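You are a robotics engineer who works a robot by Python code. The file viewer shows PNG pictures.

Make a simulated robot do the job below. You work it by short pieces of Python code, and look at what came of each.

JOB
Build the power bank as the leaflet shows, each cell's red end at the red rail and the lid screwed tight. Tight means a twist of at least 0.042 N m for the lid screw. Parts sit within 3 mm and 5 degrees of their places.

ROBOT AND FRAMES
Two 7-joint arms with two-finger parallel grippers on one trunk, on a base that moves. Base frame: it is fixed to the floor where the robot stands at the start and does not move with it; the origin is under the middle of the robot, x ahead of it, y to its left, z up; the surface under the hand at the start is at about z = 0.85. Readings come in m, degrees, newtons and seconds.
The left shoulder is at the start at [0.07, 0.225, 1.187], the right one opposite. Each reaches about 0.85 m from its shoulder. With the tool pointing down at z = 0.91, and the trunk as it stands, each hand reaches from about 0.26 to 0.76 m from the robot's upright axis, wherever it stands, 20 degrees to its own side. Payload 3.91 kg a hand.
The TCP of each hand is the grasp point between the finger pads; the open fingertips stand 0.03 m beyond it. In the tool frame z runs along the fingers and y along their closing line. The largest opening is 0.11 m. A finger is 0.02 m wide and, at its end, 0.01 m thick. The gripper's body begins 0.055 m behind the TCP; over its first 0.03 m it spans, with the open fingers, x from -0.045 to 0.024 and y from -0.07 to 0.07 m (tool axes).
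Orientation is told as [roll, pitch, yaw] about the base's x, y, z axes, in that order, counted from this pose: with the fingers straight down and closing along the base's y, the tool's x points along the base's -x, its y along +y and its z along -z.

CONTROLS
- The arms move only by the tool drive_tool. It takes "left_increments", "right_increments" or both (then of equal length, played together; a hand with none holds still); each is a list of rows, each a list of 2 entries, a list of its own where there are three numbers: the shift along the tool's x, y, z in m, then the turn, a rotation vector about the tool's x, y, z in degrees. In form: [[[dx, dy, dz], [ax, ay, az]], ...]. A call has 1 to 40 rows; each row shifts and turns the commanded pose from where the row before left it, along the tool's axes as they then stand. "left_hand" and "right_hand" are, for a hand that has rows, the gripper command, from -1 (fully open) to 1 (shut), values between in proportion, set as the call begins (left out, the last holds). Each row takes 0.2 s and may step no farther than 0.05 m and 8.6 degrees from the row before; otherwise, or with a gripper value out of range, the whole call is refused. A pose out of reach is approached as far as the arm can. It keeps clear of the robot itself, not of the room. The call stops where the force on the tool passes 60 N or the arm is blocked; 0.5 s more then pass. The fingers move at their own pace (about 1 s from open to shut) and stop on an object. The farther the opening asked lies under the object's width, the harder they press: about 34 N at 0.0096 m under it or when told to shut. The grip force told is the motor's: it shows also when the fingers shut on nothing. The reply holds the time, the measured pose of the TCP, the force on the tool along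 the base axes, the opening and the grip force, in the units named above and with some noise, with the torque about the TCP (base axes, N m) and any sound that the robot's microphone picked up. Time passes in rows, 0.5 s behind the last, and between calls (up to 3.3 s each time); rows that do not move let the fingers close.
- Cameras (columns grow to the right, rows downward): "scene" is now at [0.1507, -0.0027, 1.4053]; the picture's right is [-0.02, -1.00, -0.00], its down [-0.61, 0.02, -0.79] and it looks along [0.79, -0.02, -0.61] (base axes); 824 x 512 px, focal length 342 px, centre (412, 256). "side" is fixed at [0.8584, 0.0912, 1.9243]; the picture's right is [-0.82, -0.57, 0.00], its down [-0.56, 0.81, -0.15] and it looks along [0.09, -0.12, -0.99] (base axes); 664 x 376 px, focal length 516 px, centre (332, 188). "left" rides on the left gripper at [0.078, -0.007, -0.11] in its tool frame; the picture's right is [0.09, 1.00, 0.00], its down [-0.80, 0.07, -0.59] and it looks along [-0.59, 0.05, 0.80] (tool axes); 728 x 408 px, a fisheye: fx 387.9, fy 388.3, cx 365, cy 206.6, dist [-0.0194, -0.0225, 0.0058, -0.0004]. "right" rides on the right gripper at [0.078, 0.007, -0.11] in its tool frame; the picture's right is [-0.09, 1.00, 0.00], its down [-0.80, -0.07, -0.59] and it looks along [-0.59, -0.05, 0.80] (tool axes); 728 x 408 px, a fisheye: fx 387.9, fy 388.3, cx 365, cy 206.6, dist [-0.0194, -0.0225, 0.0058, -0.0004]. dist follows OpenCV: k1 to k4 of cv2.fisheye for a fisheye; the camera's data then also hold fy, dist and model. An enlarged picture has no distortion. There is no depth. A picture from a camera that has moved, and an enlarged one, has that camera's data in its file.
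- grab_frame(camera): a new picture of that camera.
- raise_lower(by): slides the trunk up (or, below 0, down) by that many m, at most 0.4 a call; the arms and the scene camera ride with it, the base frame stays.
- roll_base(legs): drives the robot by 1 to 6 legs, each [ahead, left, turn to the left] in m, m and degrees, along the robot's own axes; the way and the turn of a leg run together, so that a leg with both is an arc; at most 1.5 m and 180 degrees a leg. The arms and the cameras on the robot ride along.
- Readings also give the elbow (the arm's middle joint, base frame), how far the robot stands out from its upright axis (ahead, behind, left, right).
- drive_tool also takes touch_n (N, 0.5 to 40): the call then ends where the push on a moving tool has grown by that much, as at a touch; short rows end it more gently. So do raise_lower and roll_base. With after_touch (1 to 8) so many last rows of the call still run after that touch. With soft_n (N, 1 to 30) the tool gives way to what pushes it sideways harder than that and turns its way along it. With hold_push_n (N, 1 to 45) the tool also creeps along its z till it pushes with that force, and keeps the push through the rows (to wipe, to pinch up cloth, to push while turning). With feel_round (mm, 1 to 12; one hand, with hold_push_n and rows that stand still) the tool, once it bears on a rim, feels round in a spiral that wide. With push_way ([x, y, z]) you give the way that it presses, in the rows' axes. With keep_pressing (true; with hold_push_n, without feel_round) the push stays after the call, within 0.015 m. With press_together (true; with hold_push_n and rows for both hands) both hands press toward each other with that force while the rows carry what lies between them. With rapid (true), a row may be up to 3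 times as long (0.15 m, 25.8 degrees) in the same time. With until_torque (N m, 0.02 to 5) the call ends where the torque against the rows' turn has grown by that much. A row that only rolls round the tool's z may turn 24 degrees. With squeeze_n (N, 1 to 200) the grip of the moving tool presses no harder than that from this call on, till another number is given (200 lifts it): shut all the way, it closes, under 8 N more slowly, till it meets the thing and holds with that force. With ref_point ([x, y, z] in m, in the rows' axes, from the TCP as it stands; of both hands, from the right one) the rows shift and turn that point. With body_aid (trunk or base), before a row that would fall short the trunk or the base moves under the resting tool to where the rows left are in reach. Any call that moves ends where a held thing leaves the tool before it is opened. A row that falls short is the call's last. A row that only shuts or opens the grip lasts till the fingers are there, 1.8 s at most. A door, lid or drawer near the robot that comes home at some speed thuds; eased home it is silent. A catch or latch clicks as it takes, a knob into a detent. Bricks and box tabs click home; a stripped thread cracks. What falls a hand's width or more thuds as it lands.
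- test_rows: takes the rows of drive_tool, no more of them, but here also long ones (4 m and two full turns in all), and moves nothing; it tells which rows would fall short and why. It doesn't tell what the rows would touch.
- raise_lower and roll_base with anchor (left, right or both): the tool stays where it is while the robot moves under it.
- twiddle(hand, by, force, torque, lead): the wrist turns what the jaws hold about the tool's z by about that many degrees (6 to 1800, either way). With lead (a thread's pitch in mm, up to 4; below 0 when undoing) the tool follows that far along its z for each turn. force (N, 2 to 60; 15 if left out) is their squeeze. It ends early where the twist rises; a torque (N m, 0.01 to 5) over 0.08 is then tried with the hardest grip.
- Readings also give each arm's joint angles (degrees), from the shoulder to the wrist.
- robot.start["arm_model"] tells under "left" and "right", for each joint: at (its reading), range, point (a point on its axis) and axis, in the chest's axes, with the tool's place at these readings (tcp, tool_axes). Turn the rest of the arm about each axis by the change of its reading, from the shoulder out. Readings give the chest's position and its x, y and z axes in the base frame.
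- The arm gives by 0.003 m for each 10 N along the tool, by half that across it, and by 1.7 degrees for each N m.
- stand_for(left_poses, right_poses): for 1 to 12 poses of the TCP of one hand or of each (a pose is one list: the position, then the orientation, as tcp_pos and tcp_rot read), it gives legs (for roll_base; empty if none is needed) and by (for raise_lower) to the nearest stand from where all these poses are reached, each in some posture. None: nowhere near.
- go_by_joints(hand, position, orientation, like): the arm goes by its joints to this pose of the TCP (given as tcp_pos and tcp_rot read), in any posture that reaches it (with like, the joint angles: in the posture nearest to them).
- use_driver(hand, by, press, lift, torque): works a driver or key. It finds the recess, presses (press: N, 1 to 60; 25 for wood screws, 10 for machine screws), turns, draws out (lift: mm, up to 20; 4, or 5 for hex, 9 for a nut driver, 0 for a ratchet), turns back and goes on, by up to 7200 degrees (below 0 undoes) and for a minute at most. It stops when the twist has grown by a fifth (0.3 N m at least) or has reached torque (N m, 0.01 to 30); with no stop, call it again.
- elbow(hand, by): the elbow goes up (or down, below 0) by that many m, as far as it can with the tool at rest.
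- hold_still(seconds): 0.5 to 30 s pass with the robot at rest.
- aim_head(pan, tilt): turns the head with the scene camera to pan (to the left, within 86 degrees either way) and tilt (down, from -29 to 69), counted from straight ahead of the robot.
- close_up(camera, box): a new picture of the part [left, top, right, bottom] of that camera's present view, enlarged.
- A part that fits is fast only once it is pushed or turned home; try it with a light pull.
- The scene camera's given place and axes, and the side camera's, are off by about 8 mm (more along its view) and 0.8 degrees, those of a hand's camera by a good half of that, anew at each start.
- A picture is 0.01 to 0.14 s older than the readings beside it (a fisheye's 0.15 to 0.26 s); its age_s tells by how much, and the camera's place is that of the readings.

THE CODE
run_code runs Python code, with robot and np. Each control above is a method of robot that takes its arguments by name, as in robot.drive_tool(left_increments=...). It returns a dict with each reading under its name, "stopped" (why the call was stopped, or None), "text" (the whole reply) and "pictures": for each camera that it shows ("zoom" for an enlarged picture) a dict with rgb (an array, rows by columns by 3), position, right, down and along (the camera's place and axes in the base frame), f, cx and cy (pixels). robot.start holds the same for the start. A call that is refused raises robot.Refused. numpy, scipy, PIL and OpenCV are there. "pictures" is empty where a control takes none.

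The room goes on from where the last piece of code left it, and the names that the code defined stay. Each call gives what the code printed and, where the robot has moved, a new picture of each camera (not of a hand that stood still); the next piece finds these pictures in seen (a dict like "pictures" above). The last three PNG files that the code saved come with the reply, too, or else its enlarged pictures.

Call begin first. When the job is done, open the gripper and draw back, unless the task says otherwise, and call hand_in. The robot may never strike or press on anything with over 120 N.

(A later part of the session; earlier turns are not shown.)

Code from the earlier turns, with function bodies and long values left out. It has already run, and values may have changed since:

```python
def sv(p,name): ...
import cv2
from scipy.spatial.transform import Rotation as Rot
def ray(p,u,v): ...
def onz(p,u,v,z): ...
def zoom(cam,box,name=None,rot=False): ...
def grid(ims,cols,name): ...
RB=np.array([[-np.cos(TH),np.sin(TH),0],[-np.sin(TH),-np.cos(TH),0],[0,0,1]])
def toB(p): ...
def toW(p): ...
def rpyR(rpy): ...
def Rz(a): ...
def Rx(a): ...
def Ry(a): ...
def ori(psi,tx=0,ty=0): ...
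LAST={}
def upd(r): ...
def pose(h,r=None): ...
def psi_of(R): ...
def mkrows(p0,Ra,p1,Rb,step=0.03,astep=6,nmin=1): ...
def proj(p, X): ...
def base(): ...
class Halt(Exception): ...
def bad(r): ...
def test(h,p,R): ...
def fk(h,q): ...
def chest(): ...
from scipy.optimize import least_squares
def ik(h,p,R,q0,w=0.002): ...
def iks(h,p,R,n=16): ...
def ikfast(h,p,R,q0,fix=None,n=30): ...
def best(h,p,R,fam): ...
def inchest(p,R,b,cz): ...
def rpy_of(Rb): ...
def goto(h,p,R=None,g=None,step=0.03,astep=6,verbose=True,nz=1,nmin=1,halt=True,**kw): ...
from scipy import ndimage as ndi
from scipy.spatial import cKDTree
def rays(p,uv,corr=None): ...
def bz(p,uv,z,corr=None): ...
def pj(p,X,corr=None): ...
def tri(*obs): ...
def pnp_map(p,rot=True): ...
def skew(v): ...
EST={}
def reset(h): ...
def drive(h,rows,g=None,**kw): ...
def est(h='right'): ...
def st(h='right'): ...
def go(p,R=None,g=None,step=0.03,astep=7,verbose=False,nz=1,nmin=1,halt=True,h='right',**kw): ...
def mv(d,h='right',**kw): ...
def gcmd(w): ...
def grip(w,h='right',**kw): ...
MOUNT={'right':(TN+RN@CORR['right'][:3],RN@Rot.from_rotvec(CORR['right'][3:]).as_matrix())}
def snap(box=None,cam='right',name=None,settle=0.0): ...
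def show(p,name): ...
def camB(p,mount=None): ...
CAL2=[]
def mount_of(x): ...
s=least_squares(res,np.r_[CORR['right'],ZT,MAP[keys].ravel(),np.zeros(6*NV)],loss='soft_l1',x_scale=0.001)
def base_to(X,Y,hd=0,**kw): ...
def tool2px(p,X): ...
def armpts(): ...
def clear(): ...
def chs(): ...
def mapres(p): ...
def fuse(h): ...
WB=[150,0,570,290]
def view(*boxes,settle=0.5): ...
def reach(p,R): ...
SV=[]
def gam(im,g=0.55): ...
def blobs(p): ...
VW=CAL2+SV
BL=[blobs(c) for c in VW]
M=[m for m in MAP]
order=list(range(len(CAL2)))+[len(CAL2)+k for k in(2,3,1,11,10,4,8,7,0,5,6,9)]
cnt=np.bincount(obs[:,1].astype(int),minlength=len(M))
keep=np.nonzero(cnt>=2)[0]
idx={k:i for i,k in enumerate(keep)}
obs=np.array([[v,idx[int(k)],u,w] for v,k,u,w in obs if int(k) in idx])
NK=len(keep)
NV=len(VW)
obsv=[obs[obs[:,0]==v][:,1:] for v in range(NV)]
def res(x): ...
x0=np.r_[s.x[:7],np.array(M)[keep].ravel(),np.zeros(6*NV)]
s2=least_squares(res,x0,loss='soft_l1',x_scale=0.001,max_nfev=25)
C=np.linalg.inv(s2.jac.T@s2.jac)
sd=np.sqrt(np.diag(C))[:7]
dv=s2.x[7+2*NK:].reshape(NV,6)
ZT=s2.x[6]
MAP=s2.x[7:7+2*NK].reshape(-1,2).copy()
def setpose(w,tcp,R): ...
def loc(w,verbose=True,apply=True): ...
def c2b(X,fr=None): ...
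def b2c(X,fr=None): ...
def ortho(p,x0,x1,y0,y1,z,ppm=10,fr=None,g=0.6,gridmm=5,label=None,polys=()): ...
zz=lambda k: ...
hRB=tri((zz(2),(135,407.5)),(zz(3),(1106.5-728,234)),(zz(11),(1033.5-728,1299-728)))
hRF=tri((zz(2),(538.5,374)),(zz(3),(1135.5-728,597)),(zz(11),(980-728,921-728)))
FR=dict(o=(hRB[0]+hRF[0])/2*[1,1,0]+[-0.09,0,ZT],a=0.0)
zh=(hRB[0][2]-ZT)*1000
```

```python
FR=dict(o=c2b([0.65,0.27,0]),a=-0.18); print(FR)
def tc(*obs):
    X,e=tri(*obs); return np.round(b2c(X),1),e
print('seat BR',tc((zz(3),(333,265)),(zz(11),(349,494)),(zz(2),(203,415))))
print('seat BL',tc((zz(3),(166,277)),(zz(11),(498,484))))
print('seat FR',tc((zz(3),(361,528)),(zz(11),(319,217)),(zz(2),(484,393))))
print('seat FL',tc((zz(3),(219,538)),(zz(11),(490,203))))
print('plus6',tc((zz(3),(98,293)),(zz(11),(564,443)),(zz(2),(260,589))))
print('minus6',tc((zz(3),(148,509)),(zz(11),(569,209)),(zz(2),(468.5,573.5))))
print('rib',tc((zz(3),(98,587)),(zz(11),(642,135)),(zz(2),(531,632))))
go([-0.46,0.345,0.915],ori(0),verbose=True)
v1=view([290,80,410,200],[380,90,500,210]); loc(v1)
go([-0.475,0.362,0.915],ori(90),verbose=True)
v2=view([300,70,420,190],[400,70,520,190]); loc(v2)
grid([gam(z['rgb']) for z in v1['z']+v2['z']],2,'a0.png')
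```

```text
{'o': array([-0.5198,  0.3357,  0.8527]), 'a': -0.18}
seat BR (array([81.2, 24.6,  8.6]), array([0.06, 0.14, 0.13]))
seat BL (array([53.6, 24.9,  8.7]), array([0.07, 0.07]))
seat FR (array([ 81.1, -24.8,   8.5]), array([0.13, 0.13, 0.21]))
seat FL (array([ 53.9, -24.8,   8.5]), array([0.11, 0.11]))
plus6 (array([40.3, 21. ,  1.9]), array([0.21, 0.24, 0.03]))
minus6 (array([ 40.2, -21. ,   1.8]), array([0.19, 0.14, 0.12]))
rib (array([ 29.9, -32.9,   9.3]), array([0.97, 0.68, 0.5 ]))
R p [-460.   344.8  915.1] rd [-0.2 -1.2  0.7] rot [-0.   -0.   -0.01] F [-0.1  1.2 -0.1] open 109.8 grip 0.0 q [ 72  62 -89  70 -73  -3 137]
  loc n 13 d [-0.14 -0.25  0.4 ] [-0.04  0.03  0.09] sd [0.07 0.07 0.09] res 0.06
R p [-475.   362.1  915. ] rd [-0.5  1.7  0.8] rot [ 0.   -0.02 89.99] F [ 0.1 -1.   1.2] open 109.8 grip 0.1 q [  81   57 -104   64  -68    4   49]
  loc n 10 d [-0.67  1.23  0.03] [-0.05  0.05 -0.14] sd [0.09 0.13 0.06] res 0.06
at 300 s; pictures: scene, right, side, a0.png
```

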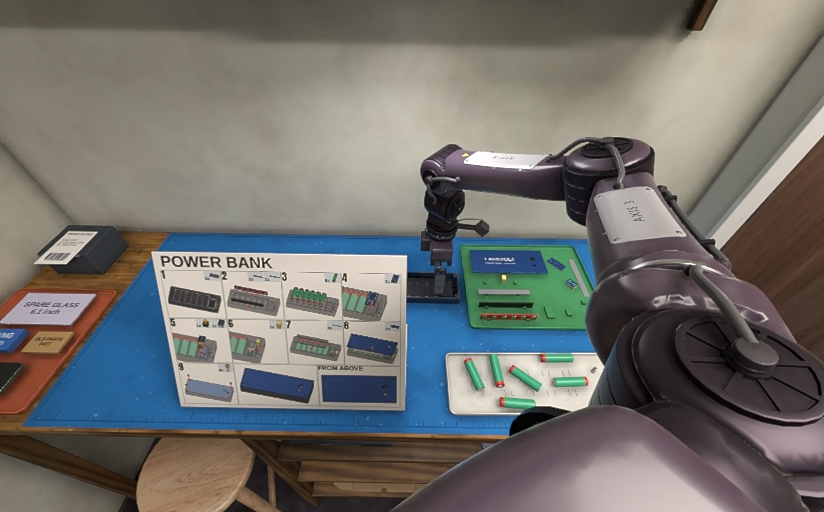

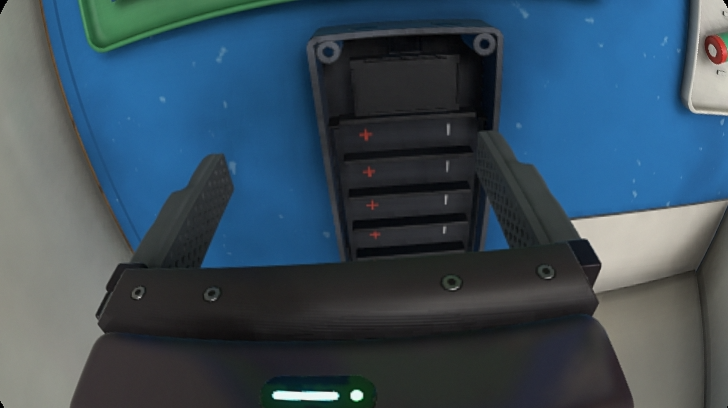

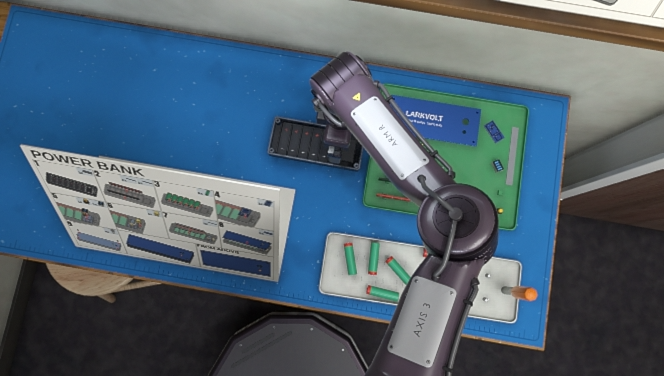

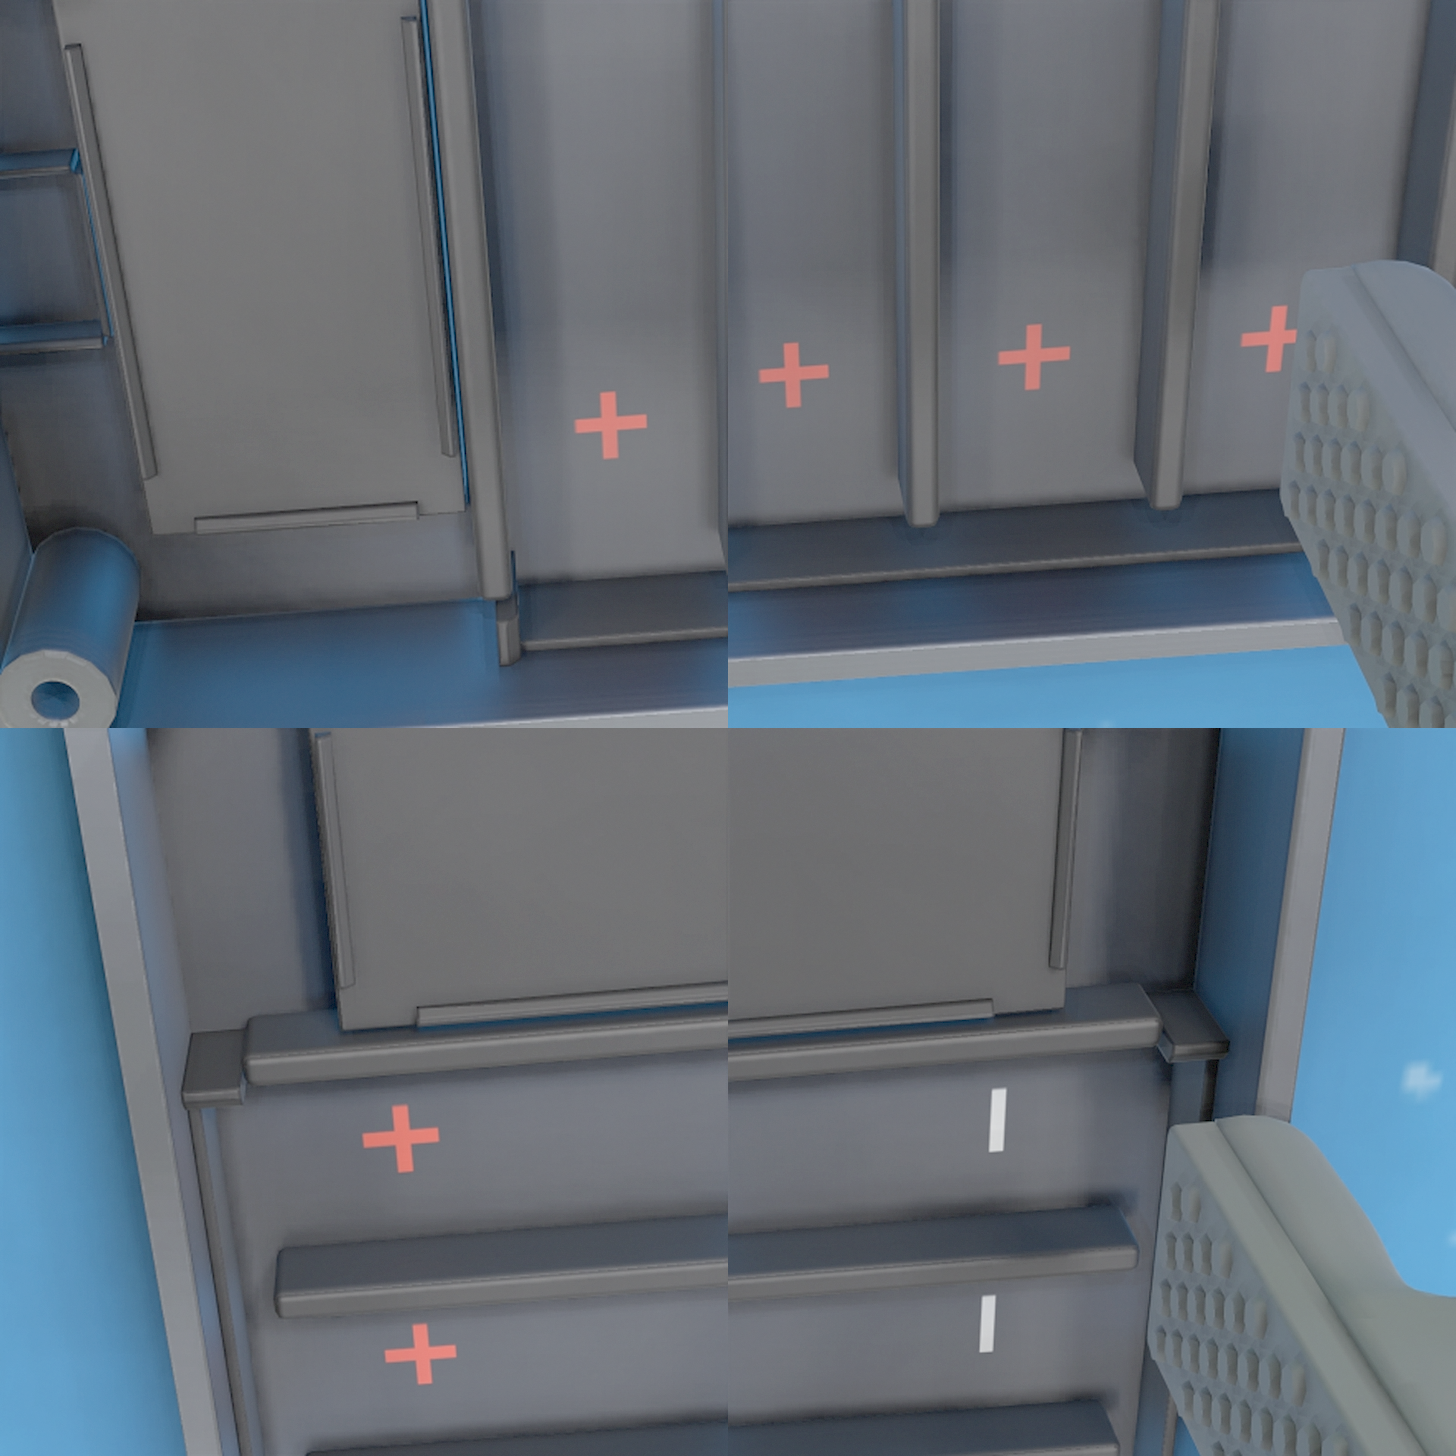

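```python
a,b=v1['z'];c,d=v2['z']
print('rib7 end',tc((a,(496,596)),(c,(250,343))),'rib6 end',tc((b,(195,523)),(c,(281,578))))
print('stop in',tc((a,(508,616)),(c,(242,366))),'stop out',tc((a,(510,662)),(c,(185,371))))
print('back wall',tc((a,(523,648)),(c,(196,382))))
print('lip back',tc((a,(197,528)),(c,(323,8))),tc((a,(417,513)),(c,(348,257))))
print('lip left',tc((a,(448,455)),(c,(418,292))))
def o2(p,*a,**k): return ortho(p,*a,**k)
grid([ortho(c,25,60,25,42,10,20,gridmm=1*2.5,label='z10'),ortho(c,25,60,25,42,14,20,gridmm=2.5,label='z14'),ortho(d,25,60,-42,-25,10,20,gridmm=2.5),ortho(d,25,60,-42,-25,14,20,gridmm=2.5)],2,'a0.png')
go([-0.45,0.33,0.96],ori(60))
go([-0.305,0.275,0.935],ori(0),verbose=True)
t1=view([235,0,475,240])
go([-0.305,0.255,0.935],ori(90)); t2=view([235,10,475,250])
go([-0.305,0.255,0.935],ori(180)); t3=view([235,10,475,250])
grid([gam(t['z'][0]['rgb'],0.7) for t in(t1,t3)],2,'a1.png'); show(t2['z'][0],'a2.png')
```

```text
rib7 end (array([51.5, 32.6, 10.6]), array([0.03, 0.03])) rib6 end (array([29.5, 32.6, 10.6]), array([0.04, 0.04]))
stop in (array([50.6, 33.3, 12.9]), array([0.08, 0.08])) stop out (array([50.7, 37.9, 13.3]), array([0.09, 0.09]))
back wall (array([49.4, 37.1, 12.4]), array([0.03, 0.03]))
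lip back (array([77.2, 24. ,  9.6]), array([0.08, 0.08])) (array([57.8, 24. ,  9.9]), array([0.05, 0.05]))
lip left (array([54.6, 18.6, 10. ]), array([0.08, 0.08]))
R p [-305.   274.9  935.1] rd [ 0.2 -1.4  0.6] rot [-0.01 -0.    0.01] F [ 1.  -0.2  0.9] open 109.8 grip 0.0 q [ 72  92 -94  95 -67  -1 132]
at 311 s; pictures: scene, right, side, a0.png, a1.png, a2.png
```

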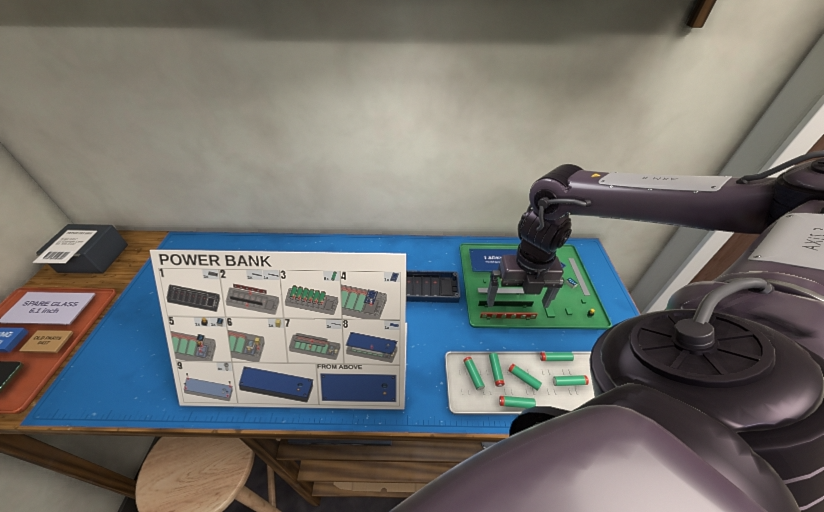

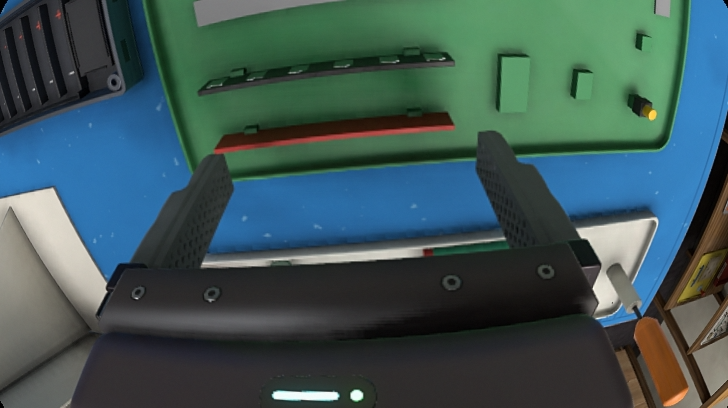

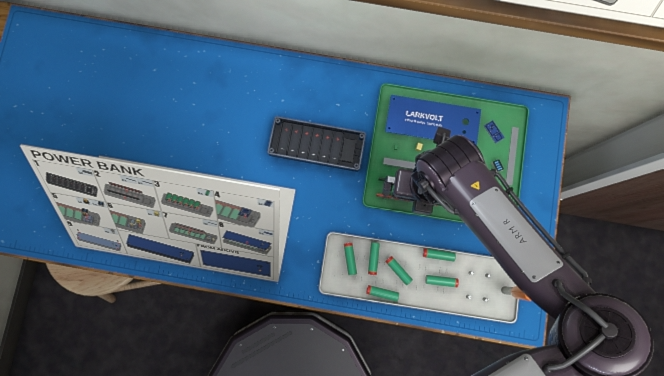

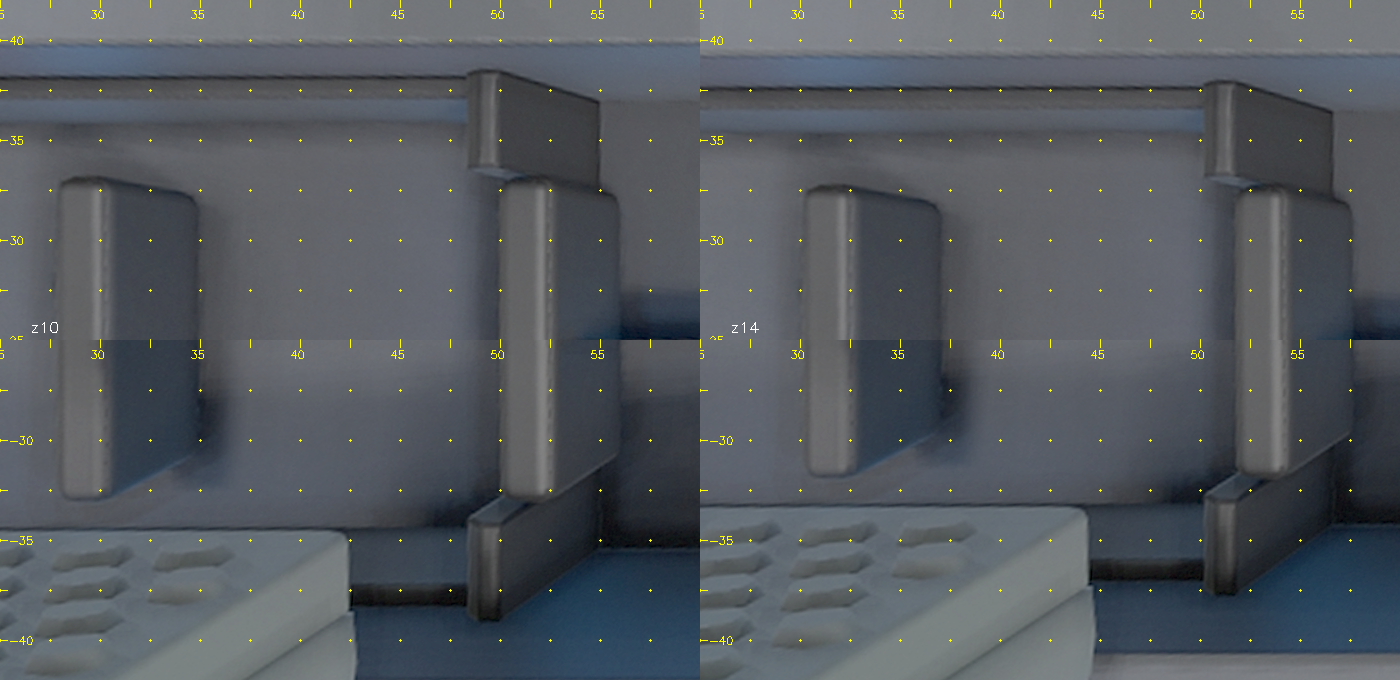

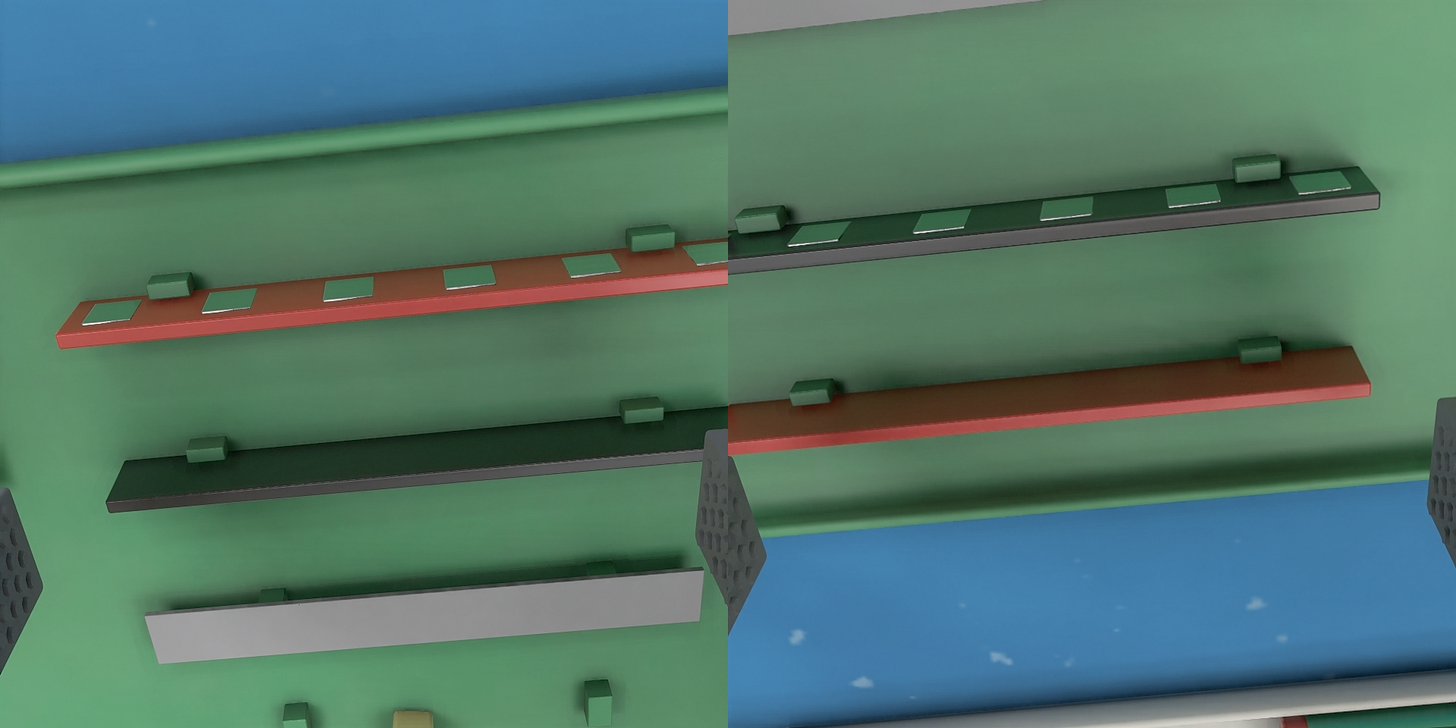

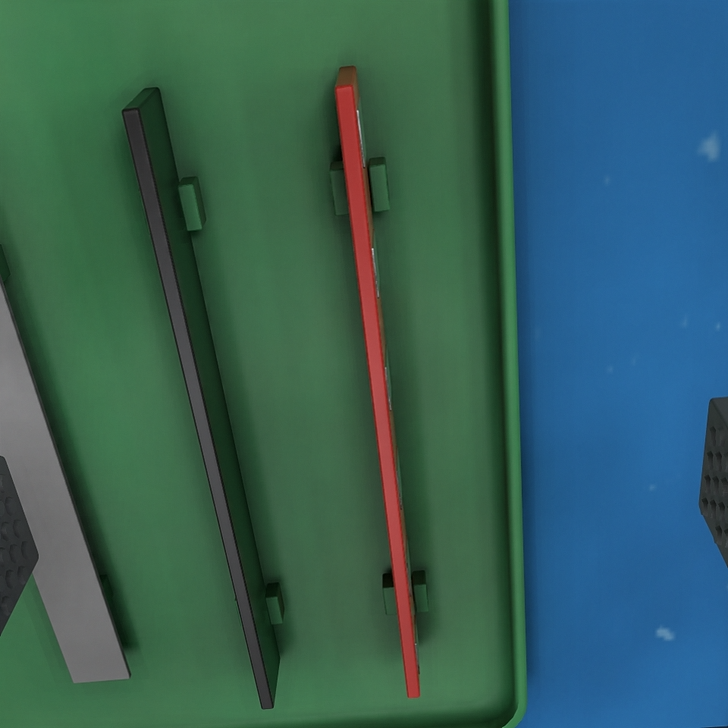

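```python
def tb(*obs):
    X,e=tri(*obs); return np.round(X*1000-[0,0,ZT*1000],1),e
def bzm(p,uv,zmm): return np.round(bz(p,uv,ZT+zmm/1000)*1000-[0,0,ZT*1000],1)
def bzc(p,uv,zmm): return np.round(b2c(bz(p,uv,ZT+zmm/1000)),2)
A,B,C_=t1['z'][0],t2['z'][0],t3['z'][0]
print('red R',tb((A,(58,341.5)),(B,(344,87.5)),(C_,(641.5,389))))
print('blk R',tb((A,(107.5,506.5)),(B,(131,110)),(C_,(651.5,201))))
print('red foot',tb((A,(80,302)),(B,(356,66))),'blk foot',tb((B,(159,87)),(A,(125,461))))
z=tb((A,(58,341.5)),(B,(344,87.5)),(C_,(641.5,389)))[0][2]
print(bzm(B,[(336,88),(352,87),(407,697),(419,697)],z)); print(bzm(B,[(123,111),(139,109),(261,709),(274,708)],z))
print('foam',bzm(A,[(146,615),(159,664),(703,570),(699,621)],10))
grid([ortho(zz(6),-90,-55,25,42,13,20,gridmm=2.5,label='6 z13'),ortho(zz(9),-90,-55,25,42,13,20,gridmm=2.5,label='9 z13'),ortho(zz(6),-90,-55,-42,-25,13,20,gridmm=2.5),ortho(zz(5),-90,-55,-42,-25,13,20,gridmm=2.5)],2,'a0.png')
```

```text
red R (array([-252.5,  252.7,   21.8]), array([0.24, 0.28, 0.38]))
blk R (array([-252.8,  286.5,   21.7]), array([0.17, 0.2 , 0.35]))
red foot (array([-252.1,  251.4,    4. ]), array([0.27, 0.27])) blk foot (array([-252.5,  285.5,    3.7]), array([0.17, 0.17]))
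[[-252.2  253.8   21.8]
 [-252.3  251.3   21.8]
 [-379.5  252.6   21.8]
 [-379.8  249.9   21.8]]
[[-252.6  287.8   21.8]
 [-252.5  285.2   21.8]
 [-380.2  286.7   21.8]
 [-380.2  283.6   21.8]]
foam [[-250.   321.2   10. ]
 [-249.8  335.4   10. ]
 [-375.8  320.    10. ]
 [-376.2  334.1   10. ]]
at 311 s; pictures: a0.png
```

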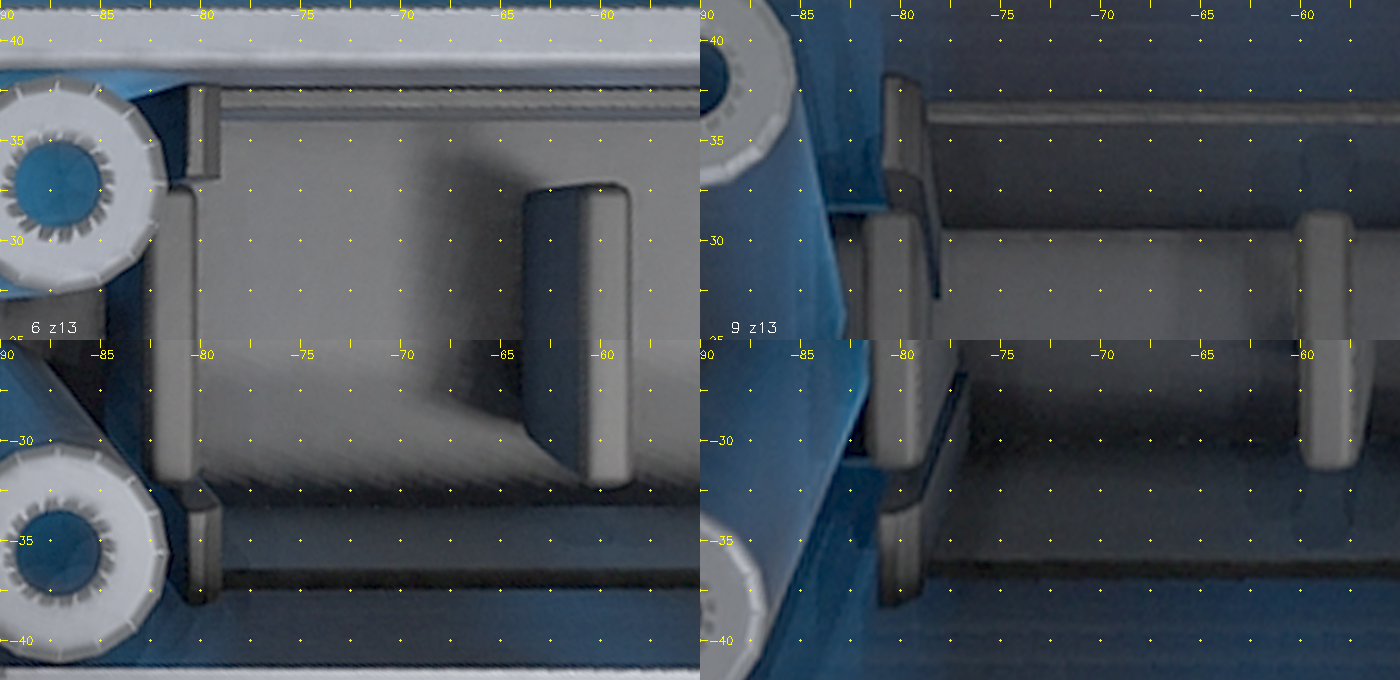

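```python
go([-0.36,0.26,0.95],ori(90),g=1.0,squeeze_n=10)
go([-0.455,0.245,0.893],ori(90)); w=view(); loc(w)
def force(h='right',t=1.0):
    r=upd(robot.hold_still(seconds=t)); return RB.T@np.array(r[h+'_ft_force'])
print(force())
go([-0.455,0.245,ZT+0.0325],step=0.003)
for i in range(9):
    w=view(settle=0.5); e0=est()[0]; loc(w,False,apply=False); F=force()
    print(round((e0[2]-ZT)*1000,2),round((w['tcp'][2]-ZT)*1000,2),w.get('n'),np.round(F,1))
    if F[2]>3: break
    FUSE=False; mv([0,0,-0.6]); FUSE=True
mv([0,0,30]); st()
```

```text
loc n 6 d [-1.87 -0.05 -0.67] [-0.04 -0.1  -0.07] sd [0.08 0.1  0.2 ] res 0.08
[ 0.1752  0.139  -0.3   ]
32.52 34.13 5 [-0.1 -0.3  0.4]
31.92 33.34 5 [1.2 0.2 0.2]
31.32 32.62 5 [-0.9 -0.   0.4]
30.72 31.97 4 [0.2 0.5 0.2]
30.12 31.17 4 [ 0.8 -0.4 -0.2]
29.52 30.47 4 [ 0.1 -0.3  0.2]
28.92 30.48 4 [-0.3 -0.5 -0.6]
28.32 29.26 4 [-0.6  0.8  1.5]
27.72 29.3 4 [1.  0.4 1.7]
R p [-454.9  245.   909.9] rd [1.9 0.4 2.2] rot [-0.18  0.   89.92] F [ 0.1 -0.7  0.3] open 0.0 grip 14.0 q [ 58  74 -76  97 -73 -11  60]
at 338 s; pictures: scene, right, side, 418_zoom.png, 422_zoom.png, 426_zoom.png
```

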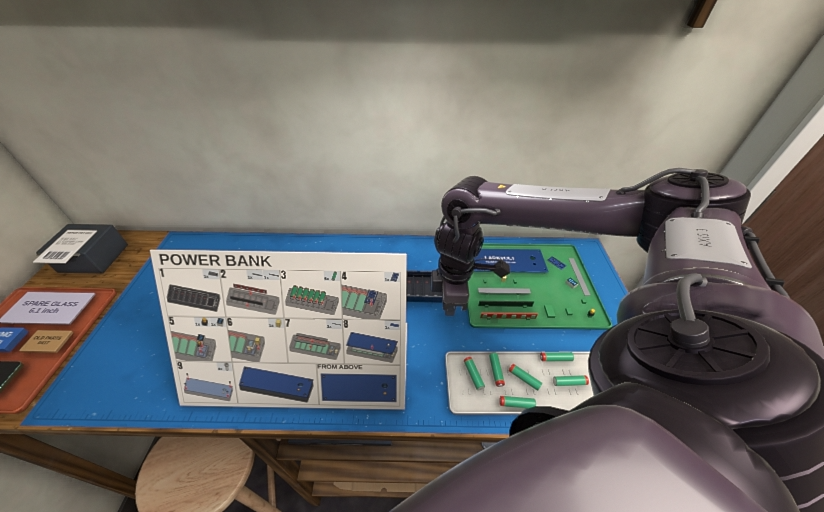

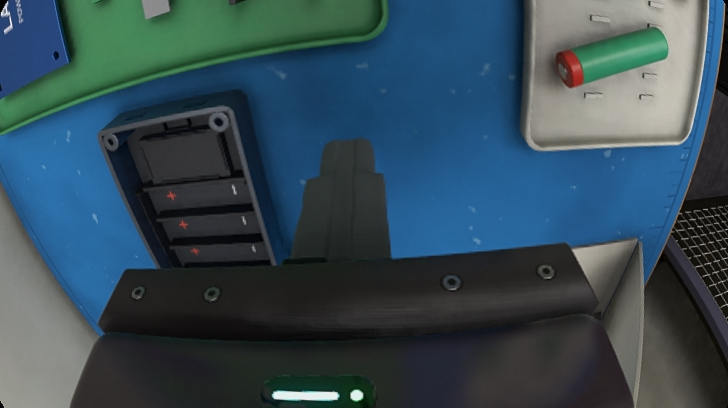

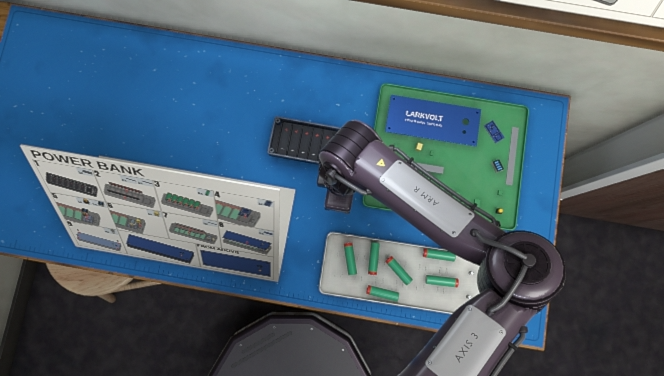

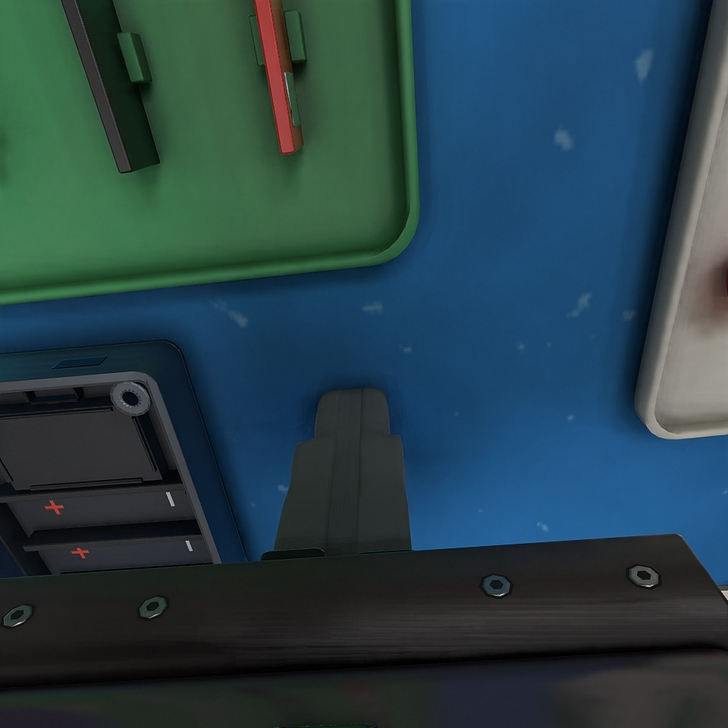

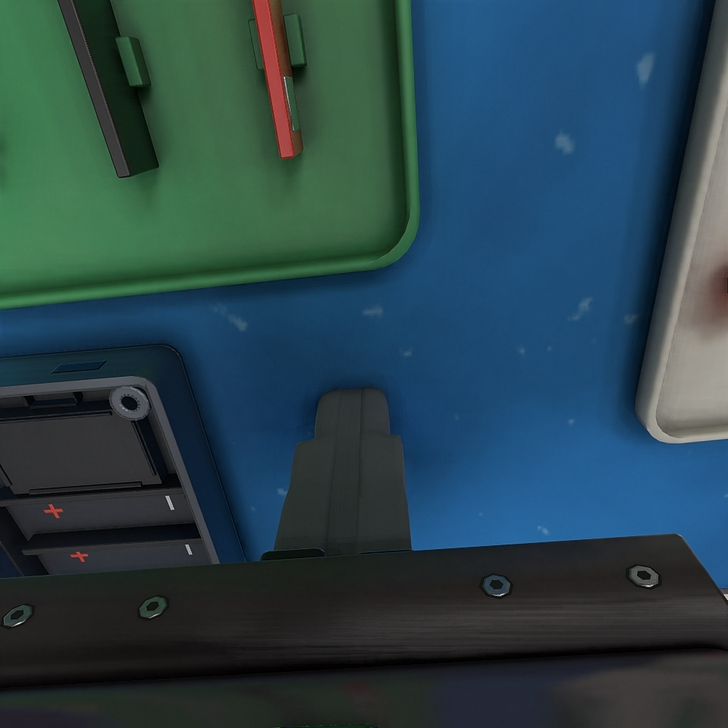

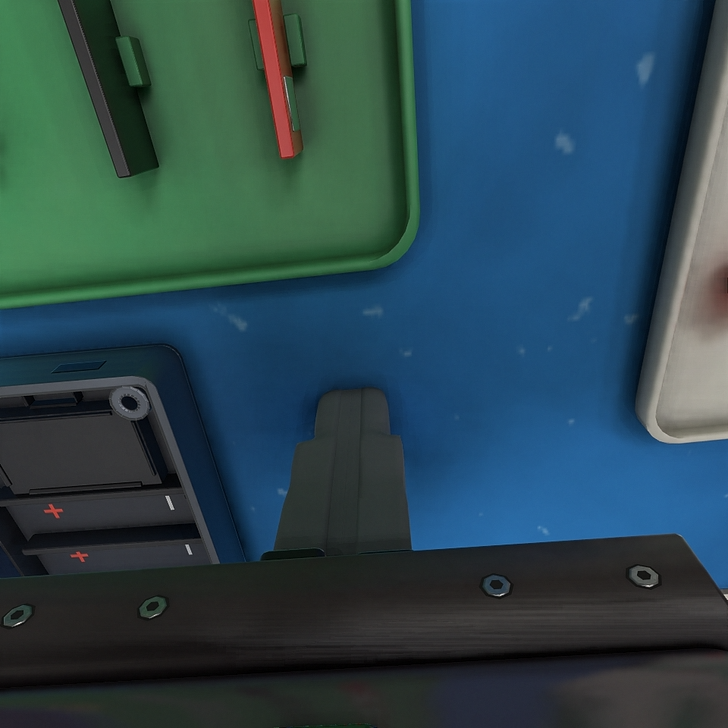

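```python
TIP=0.0293
def blobs(p):
    if 'bl' in p: return p['bl']
    sc=max(0.6,p['f']/1163.)
    im=np.asarray(p['rgb']).astype(float); r=im[...,0]
    bg=cv2.medianBlur(np.asarray(p['rgb']).astype('uint8'),min(int(49*sc)|1,99)).astype(float)
    blue=(bg[...,2]>bg[...,1]*1.15)&(bg[...,1]>bg[...,0]*1.65)&(bg[...,2]>50)
    sm=ndi.gaussian_filter(im,(1,1,0))
    blue&=(sm[...,2]>sm[...,0]*1.15)&(sm[...,2]>bg[...,2]*0.82)&(sm[...,2]>sm[...,1]*1.05)
    blue=ndi.binary_erosion(blue,iterations=max(4,int(8*sc)))
    d=ndi.gaussian_filter((r-bg[...,0])/(bg[...,2]+10)*160,max(0.8,1.2*sc))
    lab,n=ndi.label(d>7); out=[]
    for i,sl in enumerate(ndi.find_objects(lab),1):
        m=lab[sl]==i; dd=d[sl]
        if 10*sc*sc<m.sum()<1800*sc*sc and dd[m].max()>14 and blue[sl][m].all():
            m2=m&(dd>0.3*dd[m].max()); yy,xx=np.nonzero(m2); w=dd[m2]; out.append([(xx*w).sum()/w.sum()+0.5+sl[1].start,(yy*w).sum()/w.sum()+0.5+sl[0].start])
    p['bl']=np.array(out).reshape(-1,2); return p['bl']
def toolrays(w):
    # unit rays of all speckles in the camera frame
    if 'cr' not in w:
        o=[]
        for p in w.get('w',[w]):
            b=blobs(p); o.append(np.c_[(b-[p['cx'],p['cy']])/p['f'],np.ones(len(b))])
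        o=np.vstack(o); o/=np.linalg.norm(o,axis=1)[:,None]
        keep=[i for i in range(len(o)) if i==0 or np.linalg.norm(o[:i]-o[i],axis=1).min()>0.003]
        w['cr']=o[keep]
    return w['cr']
def ground(w,tcp=None,R=None):
    tcp=w['tcp'] if tcp is None else tcp; R=w['R'] if R is None else R
    t,Rm=MOUNT['right']; o=tcp+R@t; d=toolrays(w)@(R@Rm).T; s=(ZT-o[2])/d[:,2]
    return (o+d*s[:,None])[:,:2],s
def setpose(w,tcp,R):
    for z in [w]+w.get('z',[])+w.get('w',[]): z['tcp'],z['R']=tcp,R
def view(*boxes,settle=0.5):
    upd(robot.hold_still(seconds=settle)); ws=[snap([100,0,380,280]),snap([350,0,630,280])]
    w=dict(cam='right',w=ws,z=[snap(b) for b in boxes]); setpose(w,*est()); w['t0']=est(); return w
def match(w,M,rad=0.005):
    g,s=ground(w); T=cKDTree(M); val=(s>0)&(s<0.36)
    D=(M[None]-g[val][:,None]).reshape(-1,2); D=D[np.linalg.norm(D,axis=1)<rad]
    if len(D)<2: return None
    sc=[np.exp(-(T.query(g[val]+d)[0]/0.001)**2).sum() for d in D]; d=D[np.argmax(sc)]
    dd,ii=T.query(g+d); return d,np.where(val,dd,9),ii
def solve(w,X,sel,d,sp=0.002):
    t0,R0_=w['tcp'],w['R']
    def f(x):
        g,s=ground(w,t0+x[:3],Rot.from_rotvec(x[3:]).as_matrix()@R0_)
        return np.r_[((g[sel]-X)/(0.00005+0.002*s[sel,None]**2)).ravel(),x[:3]/sp,x[3:]/np.radians(0.13)]
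    return least_squares(f,np.r_[d,0,0,0,0],loss='cauchy',f_scale=2,x_scale=0.001)
def loc(w,verbose=True,apply=True):
    m=match(w,MAP); w['n']=0
    if m is None or (m[1]<0.0018).sum()<4: print('  loc: too few'); return None
    d,dd,ii=m; sel=dd<0.0018; s=solve(w,MAP[ii[sel]],sel,d)
    sd=np.sqrt(np.diag(np.linalg.inv(s.jac.T@s.jac)))
    setpose(w,w['tcp']+s.x[:3],Rot.from_rotvec(s.x[3:]).as_matrix()@w['R']); w['n']=int((np.abs(s.fun[:-6].reshape(-1,2)).max(1)<3).sum())
    if verbose: print('  loc n',w['n'],'/',sel.sum(),'d',np.round(s.x[:3]*1000,2),np.round(np.degrees(s.x[3:]),2),'sd',np.round(sd[:3]*1000,2))
    if apply and w['n']>=4:
        e=EST['right']; e['p']=w['tcp'].copy(); e['R']=w['R'].copy(); e['P']=np.diag([0.0001**2]*3+[np.radians(0.03)**2]*3)
    return s.x
grip(0.11)
NEW=[]
for x,y,z,psi in [(-0.46,0.25,0.95,90),(-0.52,0.335,0.97,90),(-0.52,0.39,0.94,90),(-0.58,0.36,0.94,60),(-0.46,0.41,0.95,20),(-0.38,0.42,0.97,90),(-0.40,0.22,0.95,90),(-0.32,0.22,0.95,90),(-0.32,0.22,0.95,150),(-0.25,0.22,0.96,150),(-0.25,0.22,0.96,90)]:
    go([x,y,z],ori(psi)); w=view(); NEW.append(w); print(psi,len(toolrays(w)),np.round(LAST['right_joint angles']),clear()); loc(w,apply=False)
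im=[np.asarray(p['rgb']).astype('uint8').copy() for p in NEW[7]['w']]
for i,p in zip(im,NEW[7]['w']):
    for b in blobs(p): cv2.circle(i,tuple(np.round(b).astype(int)),9,(255,255,0),1)
grid(im,2,'a0.png')
```

```text
90 36 [ 61.  75. -74.  99. -79.  -9.  62.] [np.float64(0.06), np.float64(0.225)]
  loc n 20 / 20 d [1.34 0.59 0.28] [ 0.06  0.13 -0.14] sd [0.15 0.11 0.17]
90 42 [ 82.  58. -92.  73. -79.  -2.  55.] [np.float64(0.092), np.float64(0.29)]
  loc n 27 / 27 d [2.22 0.63 1.03] [ 0.04  0.16 -0.12] sd [0.14 0.16 0.09]
90 32 [  84.   47. -104.   52.  -72.    8.   46.] [np.float64(0.133), np.float64(0.328)]
  loc n 21 / 21 d [1.65 0.49 0.88] [ 0.02  0.18 -0.11] sd [0.12 0.14 0.09]
60 39 [ 82.  42. -99.  54. -75.   3.  82.] [np.float64(0.104), np.float64(0.34)]
  loc n 16 / 16 d [1.63 0.71 0.68] [ 0.02 -0.05  0.26] sd [0.13 0.16 0.11]
20 30 [ 79.  52. -92.  47. -77.   2. 104.] [np.float64(0.166), np.float64(0.302)]
  loc n 16 / 16 d [1.71 1.16 0.58] [0.05 0.03 0.  ] sd [0.17 0.22 0.23]
90 25 [  89.   61. -107.   50.  -75.   11.   30.] [np.float64(0.219), np.float64(0.293)]
  loc n 9 / 9 d [0.67 1.54 1.27] [0.12 0.06 0.02] sd [0.33 0.36 0.33]
90 33 [  80.   87. -100.  109.  -72.   -7.   61.] [np.float64(0.096), np.float64(0.239)]
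  loc n 15 / 15 d [0.16 2.   0.31] [ 0.05  0.02 -0.1 ] sd [0.21 0.16 0.3 ]
90 17 [ 79.  99. -99. 109. -70.  -5.  48.] [np.float64(0.174), np.float64(0.17)]
  loc: too few
150 25 [ 73.  99. -95. 109. -69.  -5. -11.] [np.float64(0.165), np.float64(0.168)]
  loc n 6 / 6 d [ 0.79  1.25 -0.36] [ 0.02 -0.01  0.01] sd [0.83 0.44 1.01]
150 24 [ 72. 109. -94. 108. -68.  -1. -22.] [np.float64(0.22), np.float64(0.109)]
  loc: too few
90 14 [ 78. 108. -98. 106. -70.  -2.  37.] [np.float64(0.242), np.float64(0.124)]
  loc: too few
at 365 s; pictures: scene, right, side, a0.png
```

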